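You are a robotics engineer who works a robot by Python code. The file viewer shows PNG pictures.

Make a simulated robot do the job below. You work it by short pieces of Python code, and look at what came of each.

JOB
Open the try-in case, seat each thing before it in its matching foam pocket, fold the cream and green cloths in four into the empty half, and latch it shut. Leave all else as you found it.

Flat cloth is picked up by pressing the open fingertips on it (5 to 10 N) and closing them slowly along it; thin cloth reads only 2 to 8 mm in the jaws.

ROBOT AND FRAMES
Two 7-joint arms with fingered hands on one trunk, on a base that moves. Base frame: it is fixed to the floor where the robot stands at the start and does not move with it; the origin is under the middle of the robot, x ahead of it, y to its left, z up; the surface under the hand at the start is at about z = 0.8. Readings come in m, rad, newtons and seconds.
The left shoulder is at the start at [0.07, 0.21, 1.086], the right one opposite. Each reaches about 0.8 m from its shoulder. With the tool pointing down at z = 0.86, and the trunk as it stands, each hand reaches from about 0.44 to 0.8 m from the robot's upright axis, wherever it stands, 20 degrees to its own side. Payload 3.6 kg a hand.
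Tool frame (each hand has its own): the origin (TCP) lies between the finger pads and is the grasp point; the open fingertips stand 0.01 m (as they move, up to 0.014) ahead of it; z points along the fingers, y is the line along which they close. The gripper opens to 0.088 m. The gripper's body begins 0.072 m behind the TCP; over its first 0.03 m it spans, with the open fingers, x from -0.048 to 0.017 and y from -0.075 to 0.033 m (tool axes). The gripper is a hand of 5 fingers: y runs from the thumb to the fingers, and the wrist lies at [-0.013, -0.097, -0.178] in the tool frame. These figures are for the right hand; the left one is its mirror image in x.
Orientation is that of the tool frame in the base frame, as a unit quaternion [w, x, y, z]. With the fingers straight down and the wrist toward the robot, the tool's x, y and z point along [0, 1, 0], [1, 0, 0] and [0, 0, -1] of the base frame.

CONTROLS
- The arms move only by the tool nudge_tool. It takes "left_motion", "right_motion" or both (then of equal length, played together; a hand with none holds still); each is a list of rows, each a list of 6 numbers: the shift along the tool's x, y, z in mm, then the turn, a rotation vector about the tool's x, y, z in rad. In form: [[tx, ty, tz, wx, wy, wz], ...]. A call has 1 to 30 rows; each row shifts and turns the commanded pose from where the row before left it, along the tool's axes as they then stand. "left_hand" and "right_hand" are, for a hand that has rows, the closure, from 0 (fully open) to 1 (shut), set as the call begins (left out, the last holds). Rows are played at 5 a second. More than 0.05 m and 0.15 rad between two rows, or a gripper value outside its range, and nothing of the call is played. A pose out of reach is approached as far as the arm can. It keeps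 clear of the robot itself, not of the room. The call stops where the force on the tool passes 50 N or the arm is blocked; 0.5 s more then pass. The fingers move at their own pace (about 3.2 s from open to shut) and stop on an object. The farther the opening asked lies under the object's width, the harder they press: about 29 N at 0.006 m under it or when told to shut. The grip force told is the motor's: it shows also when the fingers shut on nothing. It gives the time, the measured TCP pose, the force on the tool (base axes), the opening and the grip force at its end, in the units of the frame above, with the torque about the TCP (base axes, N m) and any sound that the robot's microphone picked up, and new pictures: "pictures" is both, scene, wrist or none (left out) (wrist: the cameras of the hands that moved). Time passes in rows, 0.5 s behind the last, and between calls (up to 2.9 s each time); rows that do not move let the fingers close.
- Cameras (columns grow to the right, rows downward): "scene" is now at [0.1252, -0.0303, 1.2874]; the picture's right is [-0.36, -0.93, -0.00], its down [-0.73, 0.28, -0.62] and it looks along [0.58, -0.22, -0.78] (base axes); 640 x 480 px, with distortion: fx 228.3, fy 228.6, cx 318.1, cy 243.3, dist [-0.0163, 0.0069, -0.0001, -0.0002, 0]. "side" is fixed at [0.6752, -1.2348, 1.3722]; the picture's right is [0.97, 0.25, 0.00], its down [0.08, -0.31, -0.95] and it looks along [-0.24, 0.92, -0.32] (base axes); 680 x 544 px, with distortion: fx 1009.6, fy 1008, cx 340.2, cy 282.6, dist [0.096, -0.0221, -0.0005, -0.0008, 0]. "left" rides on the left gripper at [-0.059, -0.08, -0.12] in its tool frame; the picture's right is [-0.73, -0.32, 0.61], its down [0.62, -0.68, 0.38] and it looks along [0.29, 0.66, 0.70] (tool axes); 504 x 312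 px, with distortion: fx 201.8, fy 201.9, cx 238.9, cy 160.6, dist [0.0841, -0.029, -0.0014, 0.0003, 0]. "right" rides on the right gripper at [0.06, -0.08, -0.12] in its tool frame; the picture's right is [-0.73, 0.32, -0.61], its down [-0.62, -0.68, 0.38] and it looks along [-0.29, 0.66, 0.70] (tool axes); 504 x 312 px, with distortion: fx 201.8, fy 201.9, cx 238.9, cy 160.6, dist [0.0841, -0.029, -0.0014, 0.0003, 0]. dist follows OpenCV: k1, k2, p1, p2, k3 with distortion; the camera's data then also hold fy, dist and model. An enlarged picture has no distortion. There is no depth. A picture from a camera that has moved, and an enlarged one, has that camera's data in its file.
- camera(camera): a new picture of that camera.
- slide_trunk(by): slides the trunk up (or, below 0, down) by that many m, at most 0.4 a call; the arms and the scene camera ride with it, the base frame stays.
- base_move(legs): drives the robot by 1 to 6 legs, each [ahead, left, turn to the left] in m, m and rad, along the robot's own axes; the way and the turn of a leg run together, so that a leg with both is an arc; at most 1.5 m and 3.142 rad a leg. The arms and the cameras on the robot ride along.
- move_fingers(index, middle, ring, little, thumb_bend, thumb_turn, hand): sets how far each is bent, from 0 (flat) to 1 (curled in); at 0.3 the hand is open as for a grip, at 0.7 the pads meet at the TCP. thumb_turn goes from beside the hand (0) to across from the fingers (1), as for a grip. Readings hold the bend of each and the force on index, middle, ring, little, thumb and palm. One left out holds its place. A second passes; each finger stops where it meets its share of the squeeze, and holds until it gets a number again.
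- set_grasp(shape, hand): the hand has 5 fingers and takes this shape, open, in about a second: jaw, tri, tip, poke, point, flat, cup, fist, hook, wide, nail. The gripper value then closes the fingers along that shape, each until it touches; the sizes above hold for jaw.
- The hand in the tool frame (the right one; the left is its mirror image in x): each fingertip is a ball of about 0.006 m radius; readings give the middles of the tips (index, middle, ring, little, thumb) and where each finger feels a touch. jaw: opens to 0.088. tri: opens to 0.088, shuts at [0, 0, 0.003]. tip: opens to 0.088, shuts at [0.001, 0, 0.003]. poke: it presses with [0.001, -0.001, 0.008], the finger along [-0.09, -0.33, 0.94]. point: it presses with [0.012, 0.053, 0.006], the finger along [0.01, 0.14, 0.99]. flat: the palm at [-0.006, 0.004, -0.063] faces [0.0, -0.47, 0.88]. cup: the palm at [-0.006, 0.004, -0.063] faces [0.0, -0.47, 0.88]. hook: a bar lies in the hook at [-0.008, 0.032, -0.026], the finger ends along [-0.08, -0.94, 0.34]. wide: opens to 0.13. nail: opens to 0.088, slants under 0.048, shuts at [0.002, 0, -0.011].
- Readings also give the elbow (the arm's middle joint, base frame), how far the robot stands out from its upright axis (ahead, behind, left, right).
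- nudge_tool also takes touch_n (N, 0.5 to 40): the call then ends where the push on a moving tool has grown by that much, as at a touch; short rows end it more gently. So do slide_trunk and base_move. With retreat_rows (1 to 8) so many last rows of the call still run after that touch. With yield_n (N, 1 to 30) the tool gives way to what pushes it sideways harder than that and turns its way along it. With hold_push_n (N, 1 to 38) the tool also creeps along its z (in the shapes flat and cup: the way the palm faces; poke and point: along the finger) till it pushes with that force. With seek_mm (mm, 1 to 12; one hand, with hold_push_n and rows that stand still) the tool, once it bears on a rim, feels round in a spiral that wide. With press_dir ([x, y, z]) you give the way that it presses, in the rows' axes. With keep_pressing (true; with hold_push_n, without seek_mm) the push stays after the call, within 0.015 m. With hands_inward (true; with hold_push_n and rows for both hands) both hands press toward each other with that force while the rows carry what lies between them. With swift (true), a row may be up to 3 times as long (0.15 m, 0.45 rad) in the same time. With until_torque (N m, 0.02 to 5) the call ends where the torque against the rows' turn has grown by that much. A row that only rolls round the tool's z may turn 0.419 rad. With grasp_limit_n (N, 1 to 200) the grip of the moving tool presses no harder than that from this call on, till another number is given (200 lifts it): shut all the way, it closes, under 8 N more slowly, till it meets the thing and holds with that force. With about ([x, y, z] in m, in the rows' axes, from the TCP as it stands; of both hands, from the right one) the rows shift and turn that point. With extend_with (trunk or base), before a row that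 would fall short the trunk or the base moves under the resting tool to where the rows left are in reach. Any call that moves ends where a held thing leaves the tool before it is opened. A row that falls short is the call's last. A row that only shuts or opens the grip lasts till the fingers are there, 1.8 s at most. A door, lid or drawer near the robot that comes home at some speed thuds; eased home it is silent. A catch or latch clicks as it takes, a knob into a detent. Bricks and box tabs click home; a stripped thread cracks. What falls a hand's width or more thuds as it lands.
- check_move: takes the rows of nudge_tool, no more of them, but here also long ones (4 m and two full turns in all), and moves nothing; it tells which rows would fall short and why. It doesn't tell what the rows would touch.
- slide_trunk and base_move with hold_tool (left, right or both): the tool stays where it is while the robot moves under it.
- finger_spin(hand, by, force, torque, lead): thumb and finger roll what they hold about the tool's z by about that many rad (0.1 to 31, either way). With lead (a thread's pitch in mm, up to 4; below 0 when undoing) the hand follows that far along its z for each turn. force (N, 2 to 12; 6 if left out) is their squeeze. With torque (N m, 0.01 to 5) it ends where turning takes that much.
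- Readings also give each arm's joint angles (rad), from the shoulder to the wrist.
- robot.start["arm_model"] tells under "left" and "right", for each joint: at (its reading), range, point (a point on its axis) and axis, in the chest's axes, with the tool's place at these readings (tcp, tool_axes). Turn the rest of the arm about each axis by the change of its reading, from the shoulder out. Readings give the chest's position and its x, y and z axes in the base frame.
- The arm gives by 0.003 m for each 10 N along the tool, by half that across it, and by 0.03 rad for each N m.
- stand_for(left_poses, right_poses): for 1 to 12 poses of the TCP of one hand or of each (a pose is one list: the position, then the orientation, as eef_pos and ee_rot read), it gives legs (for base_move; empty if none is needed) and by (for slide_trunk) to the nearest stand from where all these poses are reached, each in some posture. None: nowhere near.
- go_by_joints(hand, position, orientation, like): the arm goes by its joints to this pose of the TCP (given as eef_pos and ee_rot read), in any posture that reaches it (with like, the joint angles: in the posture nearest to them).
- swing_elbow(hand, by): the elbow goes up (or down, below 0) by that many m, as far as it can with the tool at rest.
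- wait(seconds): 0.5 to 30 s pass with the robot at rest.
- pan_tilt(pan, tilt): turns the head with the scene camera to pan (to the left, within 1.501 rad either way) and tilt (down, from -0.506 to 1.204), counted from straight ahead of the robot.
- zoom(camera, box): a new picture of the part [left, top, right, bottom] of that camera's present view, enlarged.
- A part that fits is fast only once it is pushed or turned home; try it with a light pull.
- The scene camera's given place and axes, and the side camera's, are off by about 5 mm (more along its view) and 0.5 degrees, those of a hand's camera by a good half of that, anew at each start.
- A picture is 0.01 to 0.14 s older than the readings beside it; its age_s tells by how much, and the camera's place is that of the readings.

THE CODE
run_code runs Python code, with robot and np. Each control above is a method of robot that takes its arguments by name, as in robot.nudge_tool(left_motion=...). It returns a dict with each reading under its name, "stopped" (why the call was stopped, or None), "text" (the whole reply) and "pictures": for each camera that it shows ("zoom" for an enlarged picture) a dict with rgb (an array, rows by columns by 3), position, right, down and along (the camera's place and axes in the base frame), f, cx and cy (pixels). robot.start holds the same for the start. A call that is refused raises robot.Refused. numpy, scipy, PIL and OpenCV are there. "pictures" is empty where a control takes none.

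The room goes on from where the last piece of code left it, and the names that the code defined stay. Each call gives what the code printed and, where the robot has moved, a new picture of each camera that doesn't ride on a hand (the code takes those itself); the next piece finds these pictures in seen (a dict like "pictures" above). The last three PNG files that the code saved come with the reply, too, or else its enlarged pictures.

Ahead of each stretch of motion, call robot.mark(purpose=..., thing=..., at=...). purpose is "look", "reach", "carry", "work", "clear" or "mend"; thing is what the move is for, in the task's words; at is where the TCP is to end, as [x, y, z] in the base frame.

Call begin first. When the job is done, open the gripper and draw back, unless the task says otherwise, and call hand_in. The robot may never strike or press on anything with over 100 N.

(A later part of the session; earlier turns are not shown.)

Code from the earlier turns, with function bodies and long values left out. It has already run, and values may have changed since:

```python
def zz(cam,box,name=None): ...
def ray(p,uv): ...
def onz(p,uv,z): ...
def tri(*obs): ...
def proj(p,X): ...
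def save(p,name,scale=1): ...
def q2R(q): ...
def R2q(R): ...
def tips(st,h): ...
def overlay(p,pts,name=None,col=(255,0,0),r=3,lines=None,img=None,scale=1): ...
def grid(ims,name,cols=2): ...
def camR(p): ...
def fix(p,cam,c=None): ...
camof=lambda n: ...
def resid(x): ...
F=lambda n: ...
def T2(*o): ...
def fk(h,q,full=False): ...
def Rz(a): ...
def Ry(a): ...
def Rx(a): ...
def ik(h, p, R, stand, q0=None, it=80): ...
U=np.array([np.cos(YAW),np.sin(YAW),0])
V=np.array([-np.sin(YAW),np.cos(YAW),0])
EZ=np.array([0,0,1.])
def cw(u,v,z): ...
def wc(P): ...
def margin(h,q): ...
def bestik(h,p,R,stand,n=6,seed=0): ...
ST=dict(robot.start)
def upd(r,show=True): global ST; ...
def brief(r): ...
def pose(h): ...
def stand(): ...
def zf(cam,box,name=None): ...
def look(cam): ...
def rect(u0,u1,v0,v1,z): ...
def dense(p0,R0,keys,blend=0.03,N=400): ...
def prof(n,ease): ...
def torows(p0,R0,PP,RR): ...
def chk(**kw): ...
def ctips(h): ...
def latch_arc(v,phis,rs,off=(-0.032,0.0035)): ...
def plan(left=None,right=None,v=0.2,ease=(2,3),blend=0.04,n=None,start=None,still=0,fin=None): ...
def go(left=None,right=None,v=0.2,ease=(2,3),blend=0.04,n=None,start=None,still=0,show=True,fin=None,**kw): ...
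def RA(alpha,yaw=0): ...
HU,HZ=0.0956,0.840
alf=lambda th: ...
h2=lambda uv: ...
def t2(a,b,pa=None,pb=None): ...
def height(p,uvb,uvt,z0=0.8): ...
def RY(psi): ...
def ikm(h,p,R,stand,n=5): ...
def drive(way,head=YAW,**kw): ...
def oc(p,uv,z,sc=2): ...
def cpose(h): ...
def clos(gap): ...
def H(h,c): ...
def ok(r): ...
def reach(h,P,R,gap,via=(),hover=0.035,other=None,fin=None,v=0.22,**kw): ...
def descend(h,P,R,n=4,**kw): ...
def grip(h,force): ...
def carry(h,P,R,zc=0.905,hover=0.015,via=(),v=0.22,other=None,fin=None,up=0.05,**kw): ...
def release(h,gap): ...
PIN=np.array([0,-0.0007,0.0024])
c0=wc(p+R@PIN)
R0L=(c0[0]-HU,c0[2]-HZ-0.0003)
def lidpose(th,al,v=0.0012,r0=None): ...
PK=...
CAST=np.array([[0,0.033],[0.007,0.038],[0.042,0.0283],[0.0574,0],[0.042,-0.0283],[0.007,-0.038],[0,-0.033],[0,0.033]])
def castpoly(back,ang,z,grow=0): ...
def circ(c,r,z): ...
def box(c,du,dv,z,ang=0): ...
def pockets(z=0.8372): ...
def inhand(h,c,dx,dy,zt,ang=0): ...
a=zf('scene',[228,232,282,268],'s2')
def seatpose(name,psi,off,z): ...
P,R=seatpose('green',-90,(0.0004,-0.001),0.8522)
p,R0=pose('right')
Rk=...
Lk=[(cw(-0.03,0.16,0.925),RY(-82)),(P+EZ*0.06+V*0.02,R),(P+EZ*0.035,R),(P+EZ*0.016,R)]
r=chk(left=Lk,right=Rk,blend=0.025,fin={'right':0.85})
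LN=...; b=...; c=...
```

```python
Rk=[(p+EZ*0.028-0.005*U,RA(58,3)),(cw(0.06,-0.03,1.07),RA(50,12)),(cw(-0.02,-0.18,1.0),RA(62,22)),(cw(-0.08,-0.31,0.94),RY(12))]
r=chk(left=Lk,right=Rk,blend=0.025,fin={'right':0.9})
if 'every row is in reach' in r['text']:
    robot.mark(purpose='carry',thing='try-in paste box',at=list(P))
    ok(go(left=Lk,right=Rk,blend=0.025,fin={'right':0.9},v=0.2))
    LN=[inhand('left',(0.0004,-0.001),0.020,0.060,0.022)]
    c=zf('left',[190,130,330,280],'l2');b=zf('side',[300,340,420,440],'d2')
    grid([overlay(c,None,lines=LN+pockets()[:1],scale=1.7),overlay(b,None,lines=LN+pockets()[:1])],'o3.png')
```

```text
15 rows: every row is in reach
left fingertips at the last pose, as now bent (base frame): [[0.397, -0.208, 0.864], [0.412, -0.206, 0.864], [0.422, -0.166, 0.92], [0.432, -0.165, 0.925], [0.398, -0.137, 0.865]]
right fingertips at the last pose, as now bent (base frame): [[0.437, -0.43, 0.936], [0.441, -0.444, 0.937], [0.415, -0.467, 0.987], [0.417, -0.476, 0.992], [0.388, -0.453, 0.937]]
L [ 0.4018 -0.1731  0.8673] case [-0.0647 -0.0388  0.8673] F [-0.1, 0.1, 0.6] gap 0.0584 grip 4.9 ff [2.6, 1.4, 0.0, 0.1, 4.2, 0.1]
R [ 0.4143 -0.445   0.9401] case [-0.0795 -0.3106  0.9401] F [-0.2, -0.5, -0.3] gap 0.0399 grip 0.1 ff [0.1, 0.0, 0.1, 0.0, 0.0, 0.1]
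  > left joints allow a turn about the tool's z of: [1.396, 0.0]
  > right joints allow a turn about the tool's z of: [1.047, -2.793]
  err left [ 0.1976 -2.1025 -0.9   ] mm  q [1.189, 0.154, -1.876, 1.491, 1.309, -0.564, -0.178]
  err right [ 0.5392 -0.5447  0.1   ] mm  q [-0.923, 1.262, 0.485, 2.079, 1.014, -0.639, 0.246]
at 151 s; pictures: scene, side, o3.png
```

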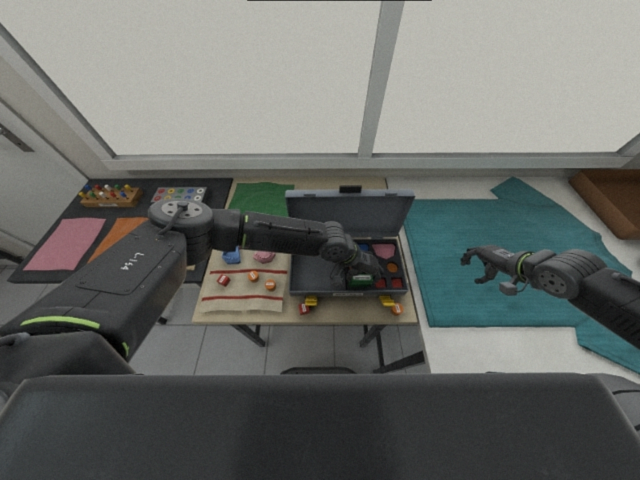

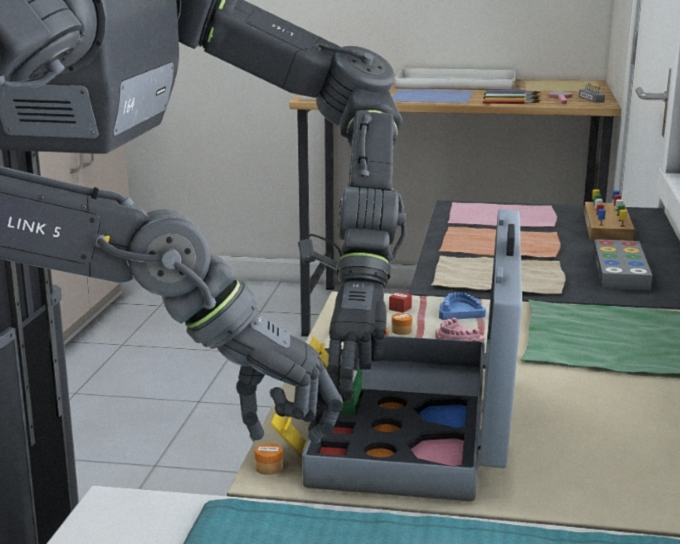

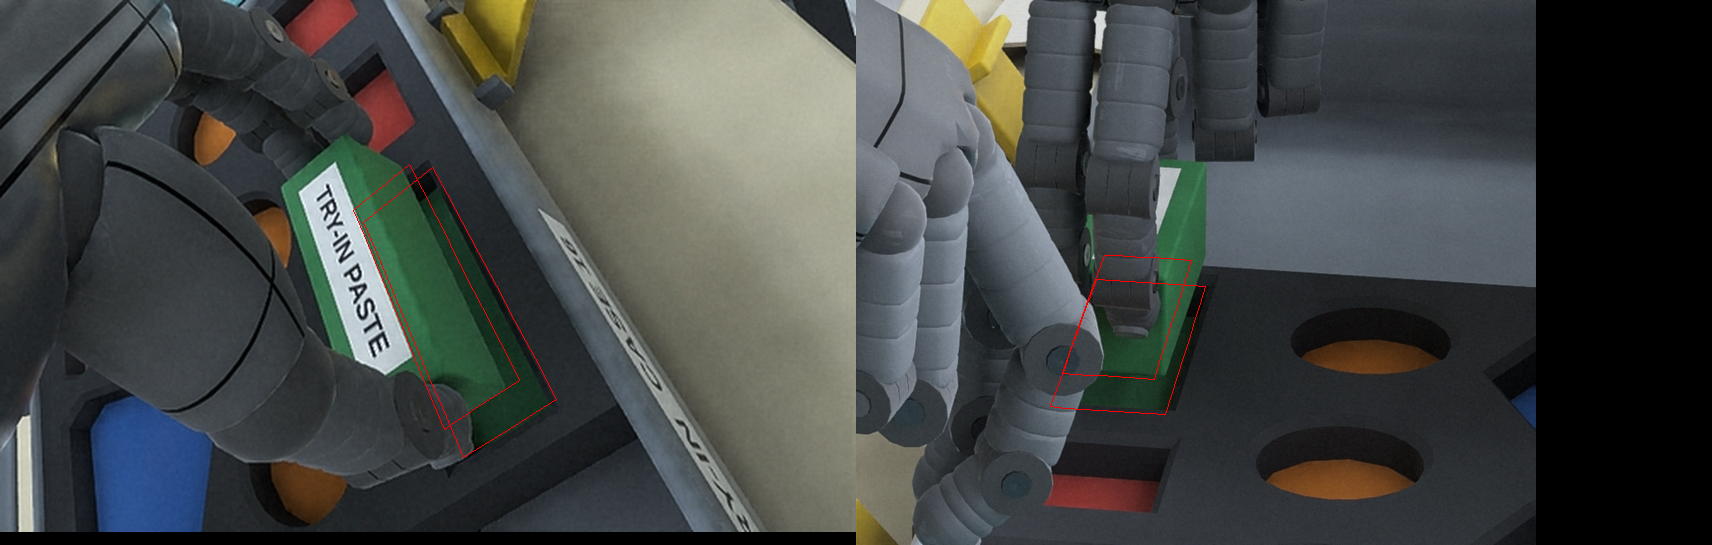

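```python
P,R=seatpose('green',-90,(0.0022,-0.0012),0.8522)
def seat(h,P,R,extra=0.0015,n=5,touch=4):
    r=go(**{h:[(P+EZ*0.0105,R),(P-EZ*extra,R)]},n=n,ease=(0,1),blend=0.002,touch_n=touch)
    print('height over seat (mm)',(pose(h)[0][2]-P[2])*1000);return r
r=seat('left',P,R)
c=zf('left',[190,130,330,280],'l2');b=zf('side',[300,340,420,440],'d2')
grid([overlay(c,None,scale=1.7),overlay(b,None)],'o3.png')
```

```text
L [ 0.3996 -0.1711  0.8522] case [-0.0667 -0.0366  0.8522] F [-0.7, 1.1, 3.6] gap 0.0579 grip 4.8 ff [2.2, 1.2, 0.0, 0.1, 4.6, 0.0]
R [ 0.414  -0.4449  0.9402] case [-0.0798 -0.3105  0.9402] F [-0.3, -0.5, -0.6] gap 0.0399 grip 0.0 ff [0.0, 0.0, 0.1, 0.0, 0.1, 0.1]
  > left joints allow a turn about the tool's z of: [1.222, 0.0]
  err left [-0.2315  0.2768  1.5   ] mm  q [1.155, 0.154, -1.883, 1.457, 1.311, -0.536, -0.215]
height over seat (mm) 0.0
at 152 s; pictures: scene, side, o3.png
```

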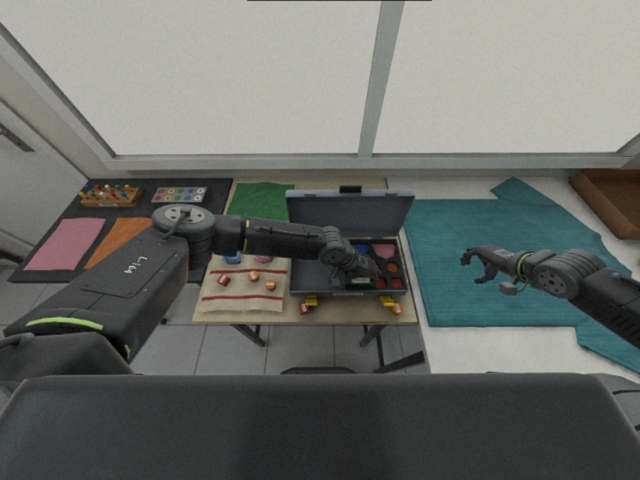

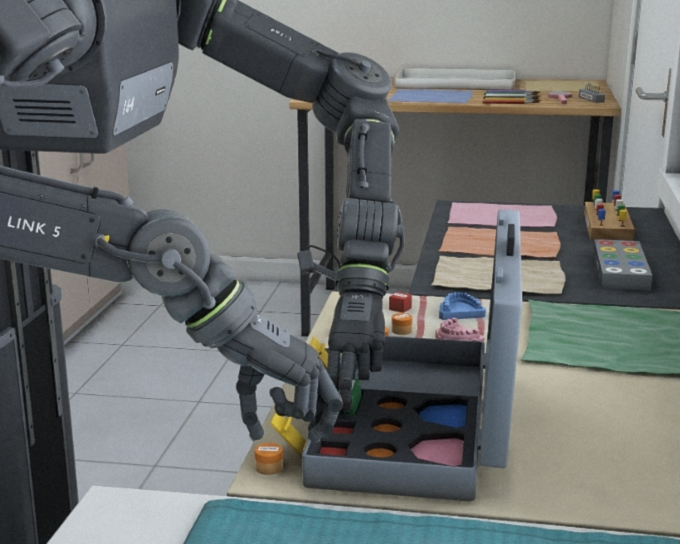

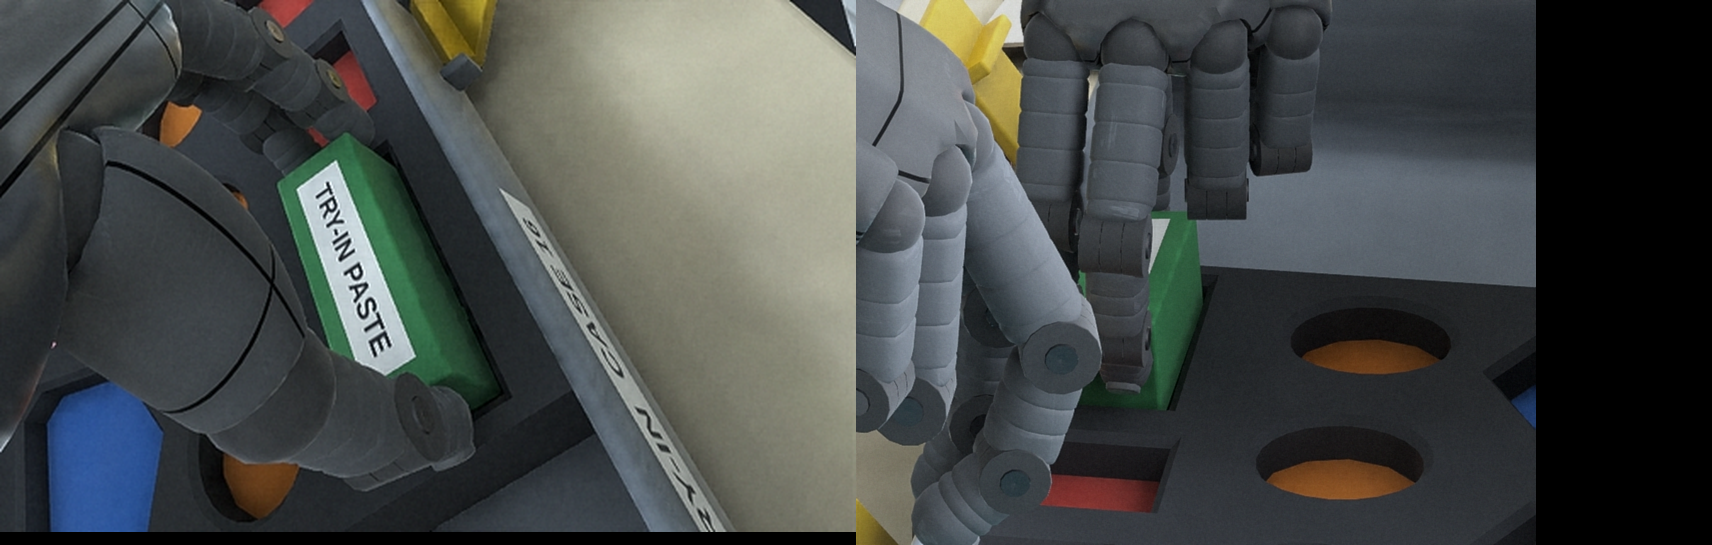

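```python
robot.mark(purpose='clear',thing='try-in paste box',at=list(P+0.05*EZ))
release('left',0.072)
R=RY(14);P=cw(-0.1345,0.1325,0.8215)+0.0055*R[:,0]
p,R0=pose('left')
K=[(p+EZ*0.04,R0),(cw(-0.085,0.02,0.91),RY(-60)),(P+EZ*0.075,R),(P+EZ*0.055,R)]
r=chk(left=K+[(P,R)],blend=0.025)
if 'every row is in reach' in r['text']:
    robot.mark(purpose='reach',thing='screw box before the case',at=list(P))
    ok(go(left=K,blend=0.025,v=0.2))
    c=look('left');save(c,'o2.png',2)
```

```text
L [ 0.3999 -0.1711  0.8511] case [-0.0664 -0.0366  0.8511] F [0.2, -0.5, 0.3] gap 0.0714 grip 0.1 ff [0.0, 0.0, 0.0, 0.0, 0.0, 0.1]
R [ 0.4144 -0.445   0.9401] case [-0.0794 -0.3106  0.9401] F [-0.1, -0.6, -0.8] gap 0.0399 grip 0.1 ff [0.0, 0.1, 0.1, 0.1, 0.0, 0.0]
  > left joints allow a turn about the tool's z of: [1.222, 0.0]
19 rows: every row is in reach
left fingertips at the last pose, as now bent (base frame): [[0.356, 0.003, 0.817], [0.351, 0.016, 0.818], [0.302, 0.013, 0.868], [0.297, 0.021, 0.873], [0.273, -0.019, 0.819]]
L [ 0.3144 -0.0045  0.8762] case [-0.1348  0.1377  0.8762] F [-0.1, 0.1, 0.8] gap 0.0714 grip 0.1 ff [0.0, 0.1, 0.1, 0.0, 0.0, 0.0]
R [ 0.4145 -0.445   0.9401] case [-0.0793 -0.3106  0.9401] F [-0.1, -0.7, -0.2] gap 0.0399 grip 0.1 ff [0.0, 0.0, 0.0, 0.1, 0.1, 0.1]
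  > left joints allow a turn about the tool's z of: [1.745, -0.175]
  err left [ 1.0567 -0.0345 -0.3   ] mm  q [1.609, -0.099, -2.548, 2.178, 0.682, -1.412, 2.885]
at 158 s; pictures: scene, side, o2.png
```

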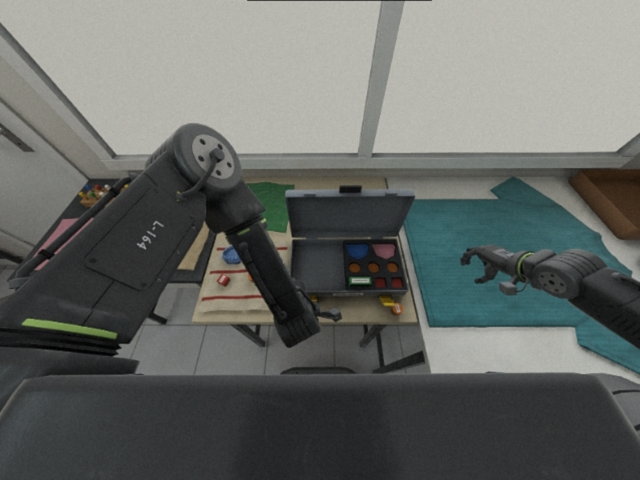

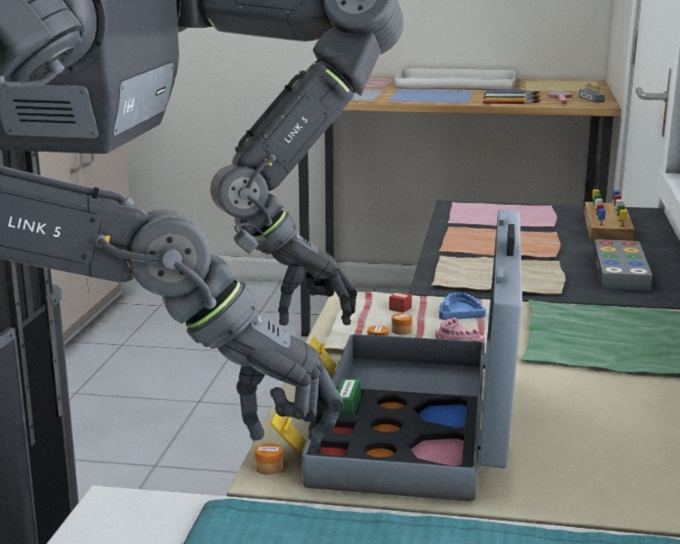

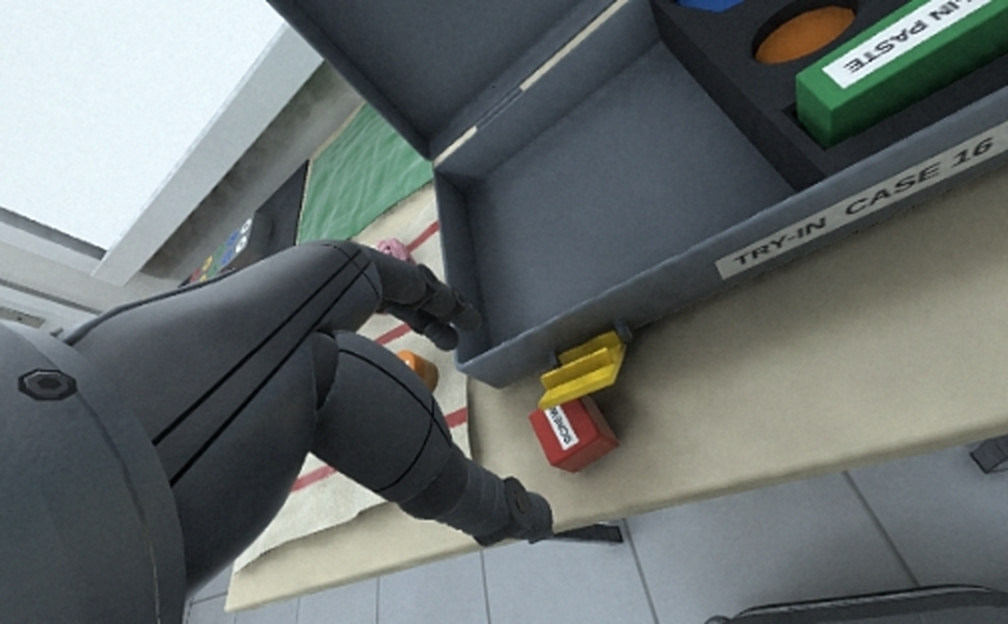

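```python
r=go(left=[(P,R)],n=9,ease=(7,2),left_hand=clos(0.039))
print(ctips('left'))
if not r['stopped'] and max(ST['left_finger forces'])<1.5:
    grip('left',5)
c=zf('left',[190,130,330,280],'l2');overlay(c,None,'o2.png',scale=2)
```

```text
L [ 0.3132 -0.0058  0.8224] case [-0.1361  0.1365  0.8224] F [-4.3, -1.0, 3.7] gap 0.0379 grip 0.0 ff [0.0, 5.7, 0.0, 0.0, 0.1, 0.1]
R [ 0.4136 -0.4452  0.9402] case [-0.0802 -0.3107  0.9402] F [-0.1, -0.6, -0.7] gap 0.0399 grip 0.1 ff [0.0, 0.0, 0.0, 0.0, 0.0, 0.0]
  > left joints allow a turn about the tool's z of: [5.934, 0.0]
  err left [-0.1433 -1.3345  0.9   ] mm  q [1.415, -0.042, -2.56, 2.014, 0.569, -1.417, 2.812]
[[-0.1103  0.1356  0.818 ]
 [-0.1162  0.1503  0.819 ]
 [-0.147   0.1558  0.8685]
 [-0.1503  0.1645  0.8743]
 [-0.1612  0.1308  0.8201]]
at 160 s; pictures: scene, side, o2.png
```

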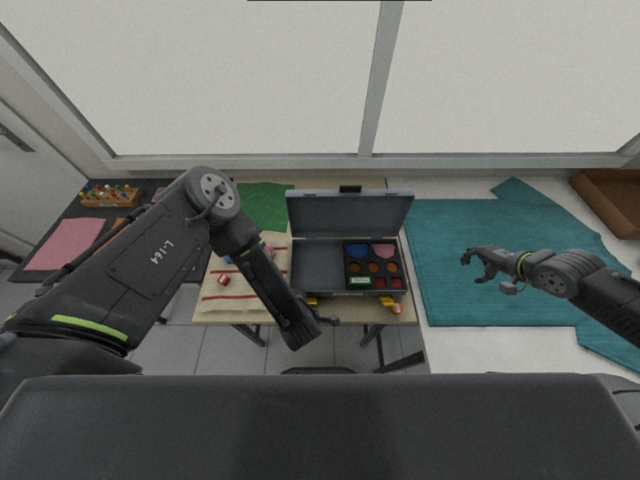

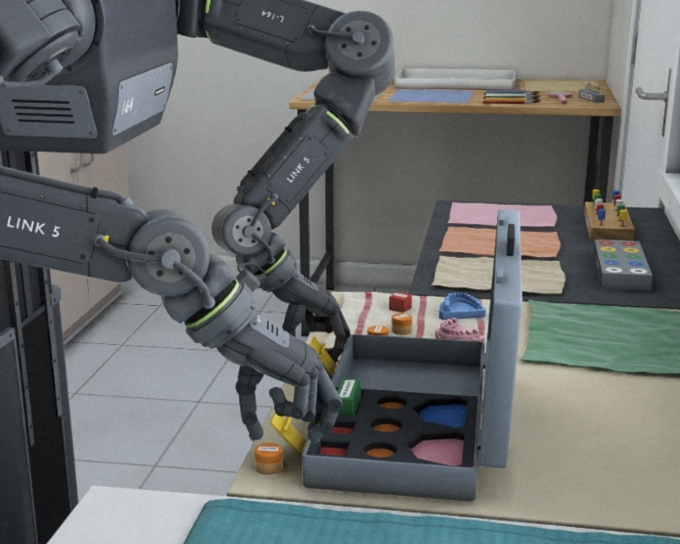

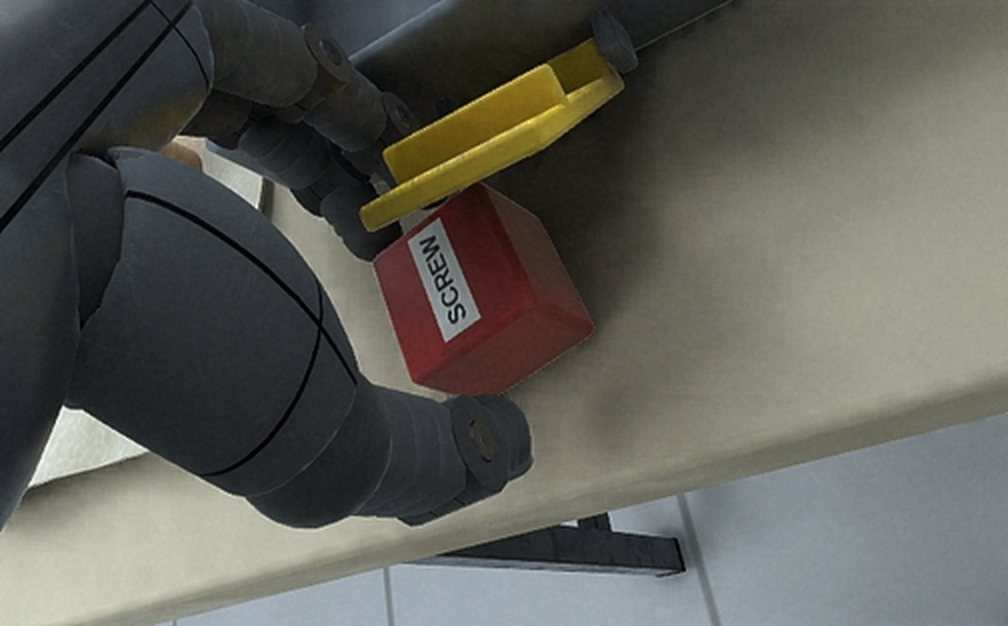

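```python
grip('left',5)
print(ST['text'].split('left_touch')[1].split('\n')[0] if 'left_touch' in ST['text'] else '')
LN=[inhand('left',(-0.0055,-0.002),0.0265,0.0265,-0.0035),inhand('left',(-0.0055,-0.002),0.0265,0.0265,0.0215)]
c=zf('left',[190,130,330,280],'l2');overlay(c,tips(ST,'left'),'o2.png',scale=2,lines=LN)
b=zf('side',[300,380,480,480],'d_pock');overlay(b,None,'o1.png',lines=pockets(),scale=1.5)
```

```text
L [ 0.3144 -0.005   0.8213] case [-0.1348  0.1372  0.8213] F [0.4, -0.3, 0.4] gap 0.0217 grip 5.2 ff [2.8, 2.4, 0.0, 0.1, 5.4, 0.0]
R [ 0.4143 -0.445   0.9401] case [-0.0795 -0.3106  0.9401] F [-0.4, -0.8, 0.0] gap 0.0399 grip 0.0 ff [0.0, 0.1, 0.0, 0.0, 0.0, 0.0]
  > left joints allow a turn about the tool's z of: [5.934, 0.0]
[[-0.0074, 0.0157, 0.0043], [0.007, 0.0172, 0.0042], [0.0208, -0.0058, -0.0508], [0.03, -0.0066, -0.056], [0.0006, -0.0204, 0.0034]]
: [[-0.0084, 0.0119, 0.004], [0.0069, 0.0117, 0.0039], -, -, [0.0, -0.0158, 0.0027]]
at 162 s; pictures: scene, side, o2.png, o1.png
```

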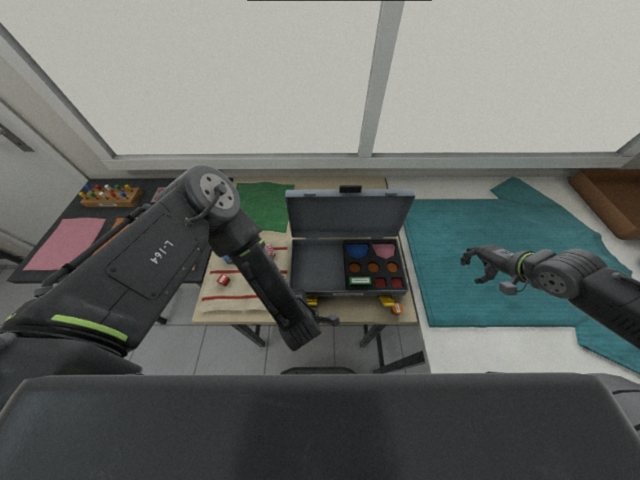

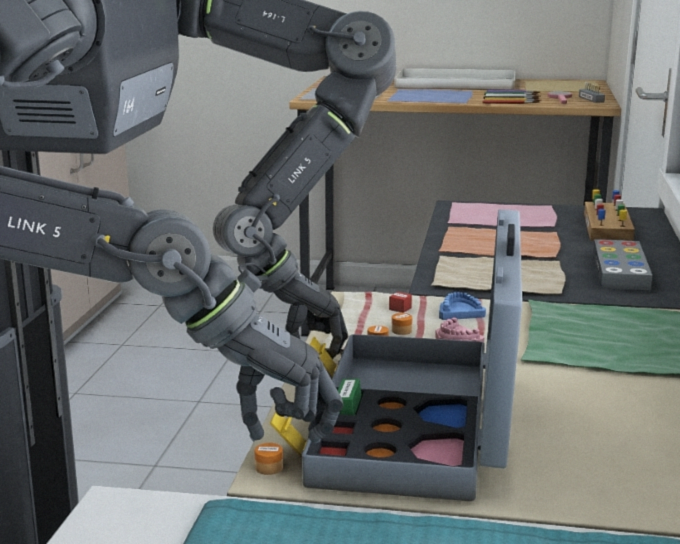

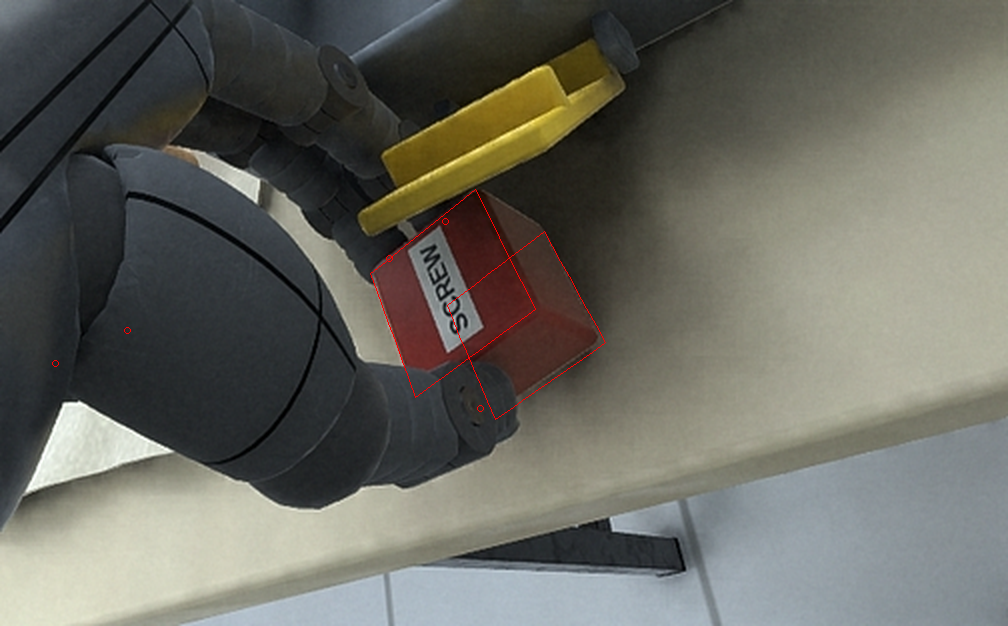

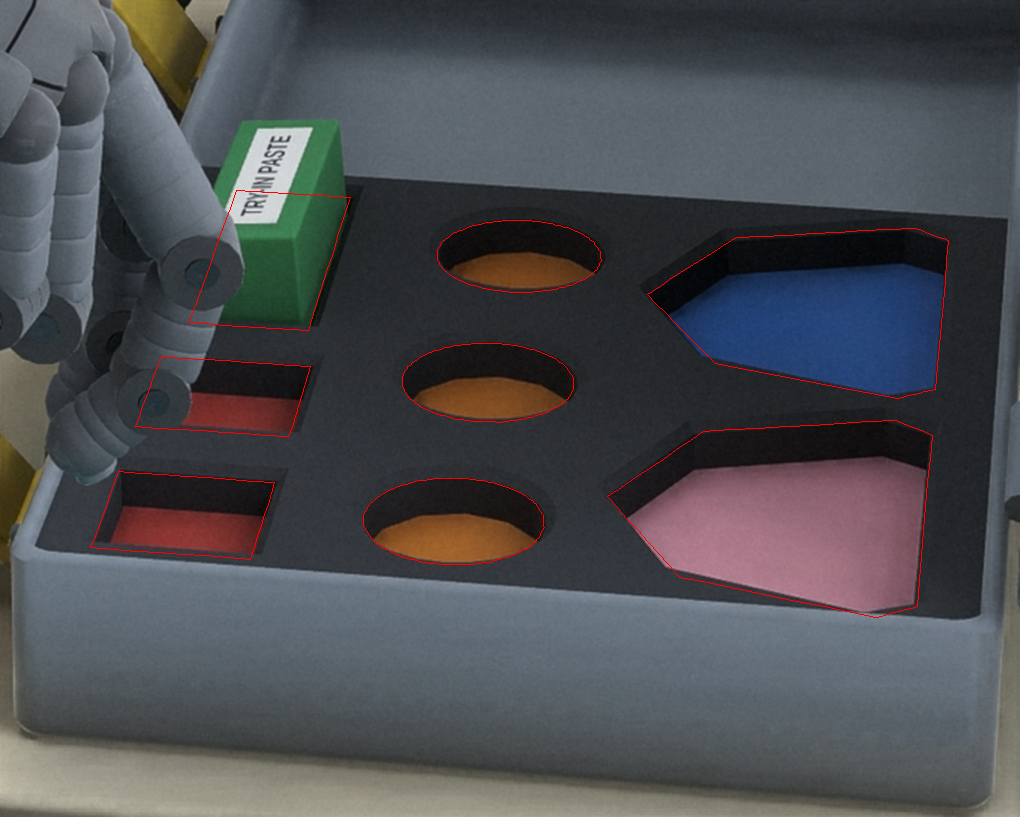

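```python
P,R=seatpose('red1',-90,(-0.0055,-0.002),0.8515)
p,R0=pose('left')
K=[(p+EZ*0.005+0.012*V-0.003*U,R0),(p+EZ*0.022+0.024*V-0.005*U,R0),(p+EZ*0.065+0.022*V,RY(10)),(cw(-0.095,0.06,0.915),RY(-35)),(P+EZ*0.06+0.02*V,R),(P+EZ*0.035,R),(P+EZ*0.016,R)]
r=chk(left=K+[(P,R)],blend=0.012)
if 'every row is in reach' in r['text']:
    robot.mark(purpose='carry',thing='screw box',at=list(P))
    ok(go(left=K,blend=0.012,v=0.2,ease=(4,3)))
    LN=[inhand('left',(-0.0055,-0.002),0.0265,0.0265,-0.0035),inhand('left',(-0.0055,-0.002),0.0265,0.0265,0.0215)]
    c=zf('left',[190,130,330,280],'l2');b=zf('side',[300,360,400,450],'d2')
    grid([overlay(c,None,lines=LN+pockets()[1:2],scale=1.7),overlay(b,None,lines=LN+pockets()[1:2])],'o3.png')
```

```text
20 rows: left hand would fall short: row 1 (row 1: joint 3, 6 at its end (1 is at the shoulder); short by 0.014 m and 0.017 rad; another posture of the arm reaches the last pose; with extend_with the robot looks for a place from which the rows are in reach)
left fingertips at the last pose, as now bent (base frame): [[0.405, -0.252, 0.848], [0.42, -0.251, 0.848], [0.431, -0.227, 0.903], [0.44, -0.225, 0.908], [0.41, -0.215, 0.849]]
at 162 s; pictures: scene, side
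```

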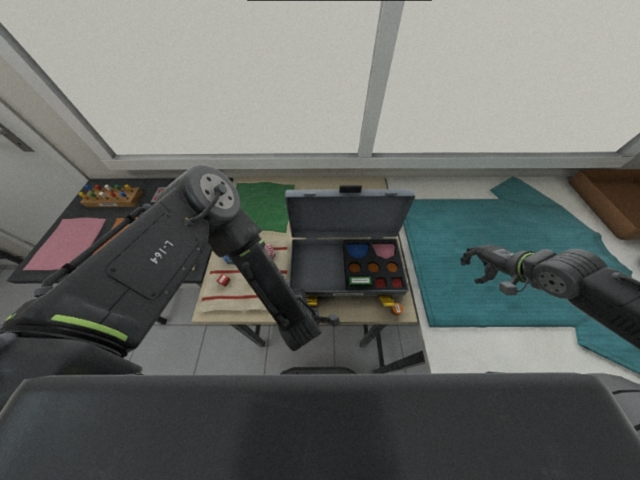

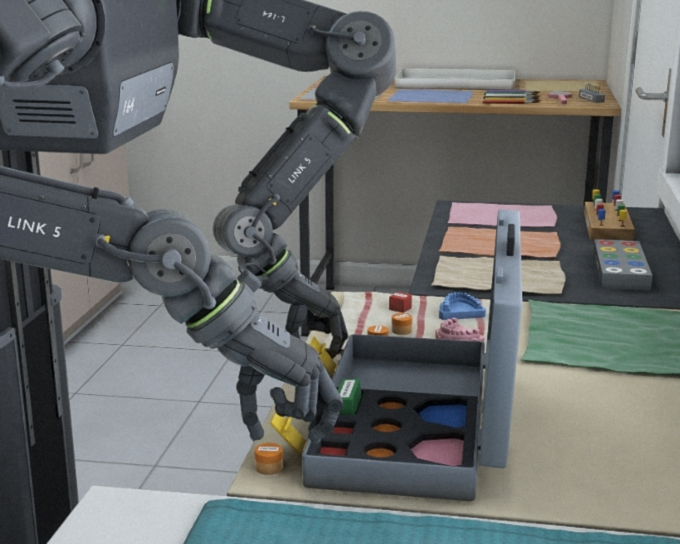

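```python
K=[(p+EZ*0.005+0.012*V-0.001*U,RY(7)),(p+EZ*0.022+0.025*V-0.002*U,RY(-2)),(p+EZ*0.065+0.023*V,RY(-12)),(cw(-0.095,0.06,0.915),RY(-45)),(P+EZ*0.06+0.02*V,R),(P+EZ*0.035,R),(P+EZ*0.016,R)]
r=chk(left=K+[(P,R)],blend=0.012,ease=(4,3))
if 'every row is in reach' in r['text']:
    robot.mark(purpose='carry',thing='screw box',at=list(P))
    ok(go(left=K,blend=0.012,v=0.2,ease=(4,3)))
    LN=[inhand('left',(-0.0055,-0.002),0.0265,0.0265,-0.0035),inhand('left',(-0.0055,-0.002),0.0265,0.0265,0.0215)]
    c=zf('left',[190,130,330,280],'l2');b=zf('side',[300,360,400,450],'d2')
    grid([overlay(c,None,lines=LN+pockets()[1:2],scale=1.7),overlay(b,None,lines=LN+pockets()[1:2])],'o3.png')
```

```text
19 rows: left hand would fall short: row 1 (row 1: joint 3, 6 at its end (1 is at the shoulder); short by 0.004 m and 0.035 rad; another posture of the arm reaches the last pose; with extend_with the robot looks for a place from which the rows are in reach)
left fingertips at the last pose, as now bent (base frame): [[0.405, -0.251, 0.848], [0.42, -0.251, 0.848], [0.431, -0.227, 0.904], [0.44, -0.225, 0.909], [0.41, -0.215, 0.849]]
at 162 s; pictures: scene, side
```

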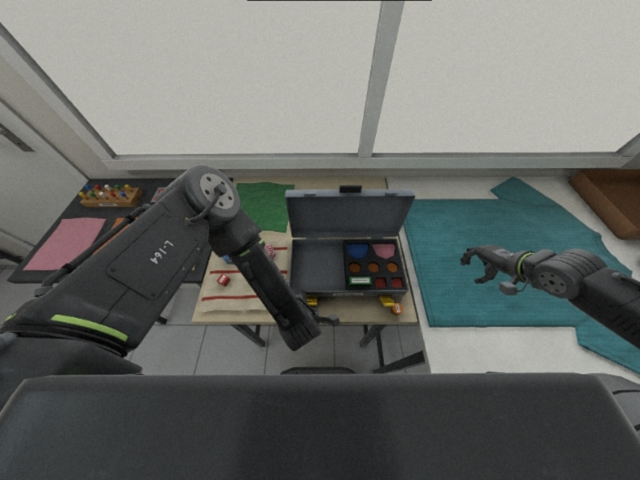

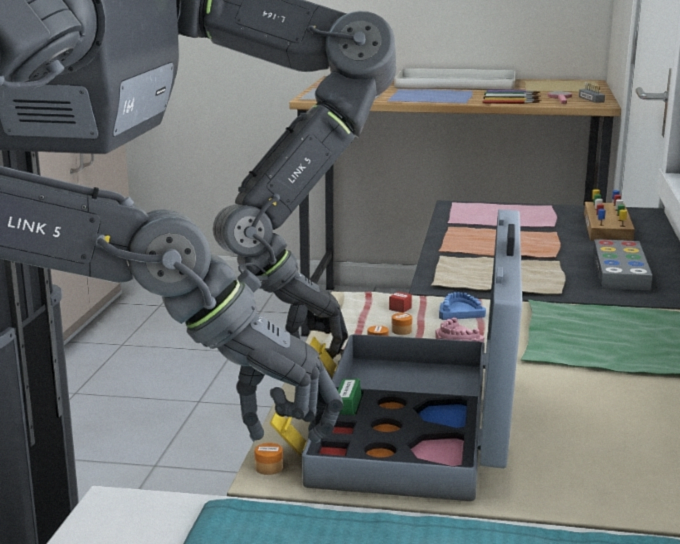

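```python
def mk(al,ps): return [(p+EZ*0.006+0.012*V-0.001*U,RA(al,ps)),(p+EZ*0.022+0.025*V-0.002*U,RA(al,ps-8)),(p+EZ*0.065+0.023*V,RA((al+90)/2,ps-20)),(cw(-0.095,0.06,0.915),RY(-45)),(P+EZ*0.06+0.02*V,R),(P+EZ*0.035,R),(P+EZ*0.016,R)]
for al,ps in [(94,8),(97,8),(90,2),(95,2)]:
    print(al,ps,robot.check_move(**plan(left=mk(al,ps),blend=0.012,ease=(4,3)))['text'].split('\n')[0][:170])
```

```text
94 8 every row is in reach
97 8 every row is in reach
90 2 left hand would fall short: row 2 (row 2: joint 3, 6 at its end (1 is at the shoulder); short by 0.005 m and 0.052 rad; another posture of the arm reaches the last pose; 
95 2 every row is in reach
at 162 s; pictures: scene, side
```

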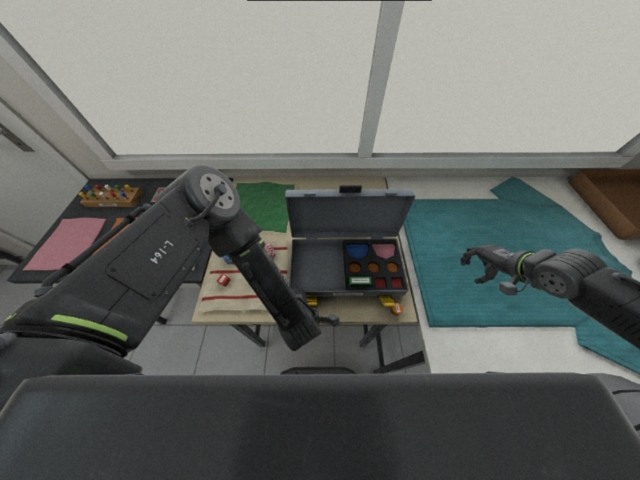

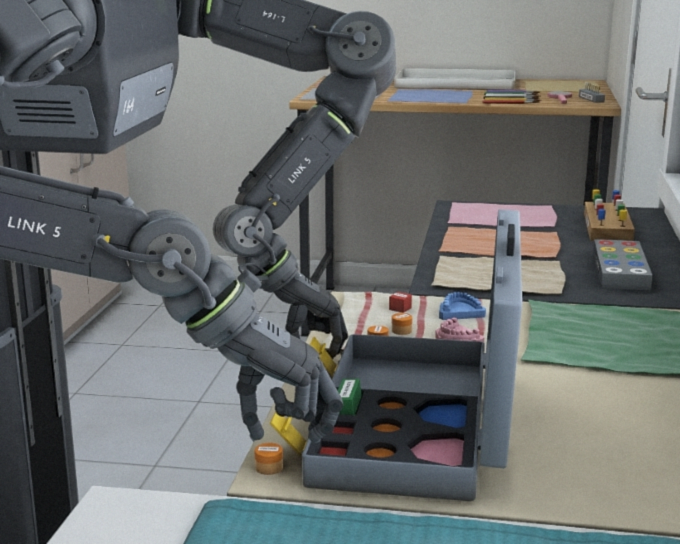

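```python
robot.mark(purpose='carry',thing='screw box',at=list(P))
K=mk(94.5,8);K[0]=(K[0][0]-0.002*U,K[0][1]);K[1]=(K[1][0]-0.002*U,K[1][1])
t=robot.check_move(**plan(left=K,blend=0.012,ease=(4,3)))['text']
if 'every row' not in t: K=mk(94,8)
ok(go(left=K,blend=0.012,v=0.2,ease=(4,3)))
LN=[inhand('left',(-0.0055,-0.002),0.0265,0.0265,-0.0035),inhand('left',(-0.0055,-0.002),0.0265,0.0265,0.0215)]
c=zf('left',[190,130,330,280],'l2');b=zf('side',[300,360,400,450],'d2')
grid([overlay(c,None,lines=LN+pockets()[1:2],scale=1.7),overlay(b,None,lines=LN+pockets()[1:2])],'o3.png')
```

```text
L [ 0.411  -0.2345  0.8679] case [-0.0617 -0.1008  0.8679] F [0.4, -0.1, 0.4] gap 0.0212 grip 5.0 ff [3.2, 2.3, 0.1, 0.0, 5.5, 0.1]
R [ 0.4143 -0.4452  0.9401] case [-0.0795 -0.3108  0.9401] F [-0.3, -0.5, -0.4] gap 0.0399 grip 0.0 ff [0.0, 0.0, 0.1, 0.1, 0.1, 0.0]
  > left joints allow a turn about the tool's z of: [0.698, -1.571]
  err left [-2.786   0.5994  0.4   ] mm  q [1.6, -0.353, -2.532, 1.285, 0.077, 0.091, 1.794]
at 166 s; pictures: scene, side, o3.png
```

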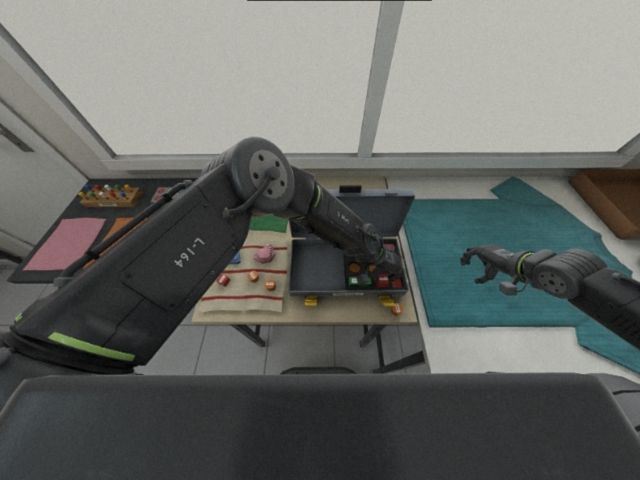

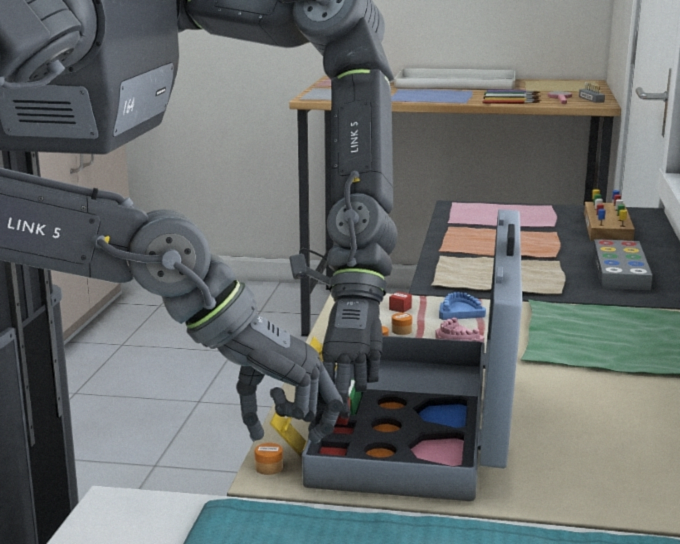

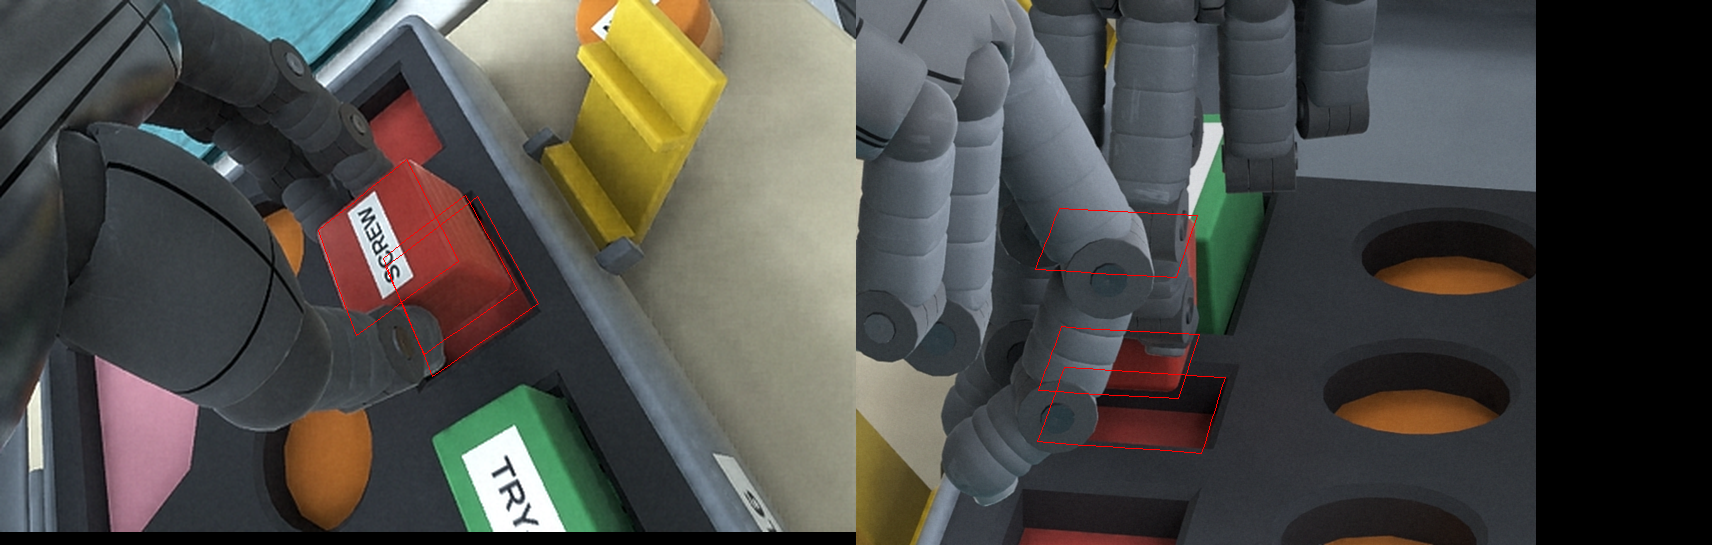

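```python
r=seat('left',P,R)
c=zf('left',[190,130,330,280],'l2');save(c,'o3.png',1.5)
a=zf('scene',[208,242,288,302],'s4');save(a,'o1.png',2)
b=zf('side',[360,280,500,345],'d4');save(b,'o2.png',2)
```

```text
L [ 0.4147 -0.2351  0.8513] case [-0.0581 -0.1018  0.8513] F [1.6, 1.4, 2.9] gap 0.0224 grip 5.3 ff [2.7, 2.3, 0.0, 0.1, 5.8, 0.0]
R [ 0.4145 -0.445   0.94  ] case [-0.0793 -0.3106  0.94  ] F [-0.2, -0.5, -0.5] gap 0.0399 grip 0.1 ff [0.1, 0.0, 0.0, 0.1, 0.0, 0.0]
  > left joints allow a turn about the tool's z of: [0.698, -1.396]
  err left [ 0.914  -0.0006  1.3   ] mm  q [1.52, -0.337, -2.517, 1.208, -0.122, 0.12, 1.932]
height over seat (mm) -0.200000000000089
at 168 s; pictures: scene, side, o3.png, o1.png, o2.png
```

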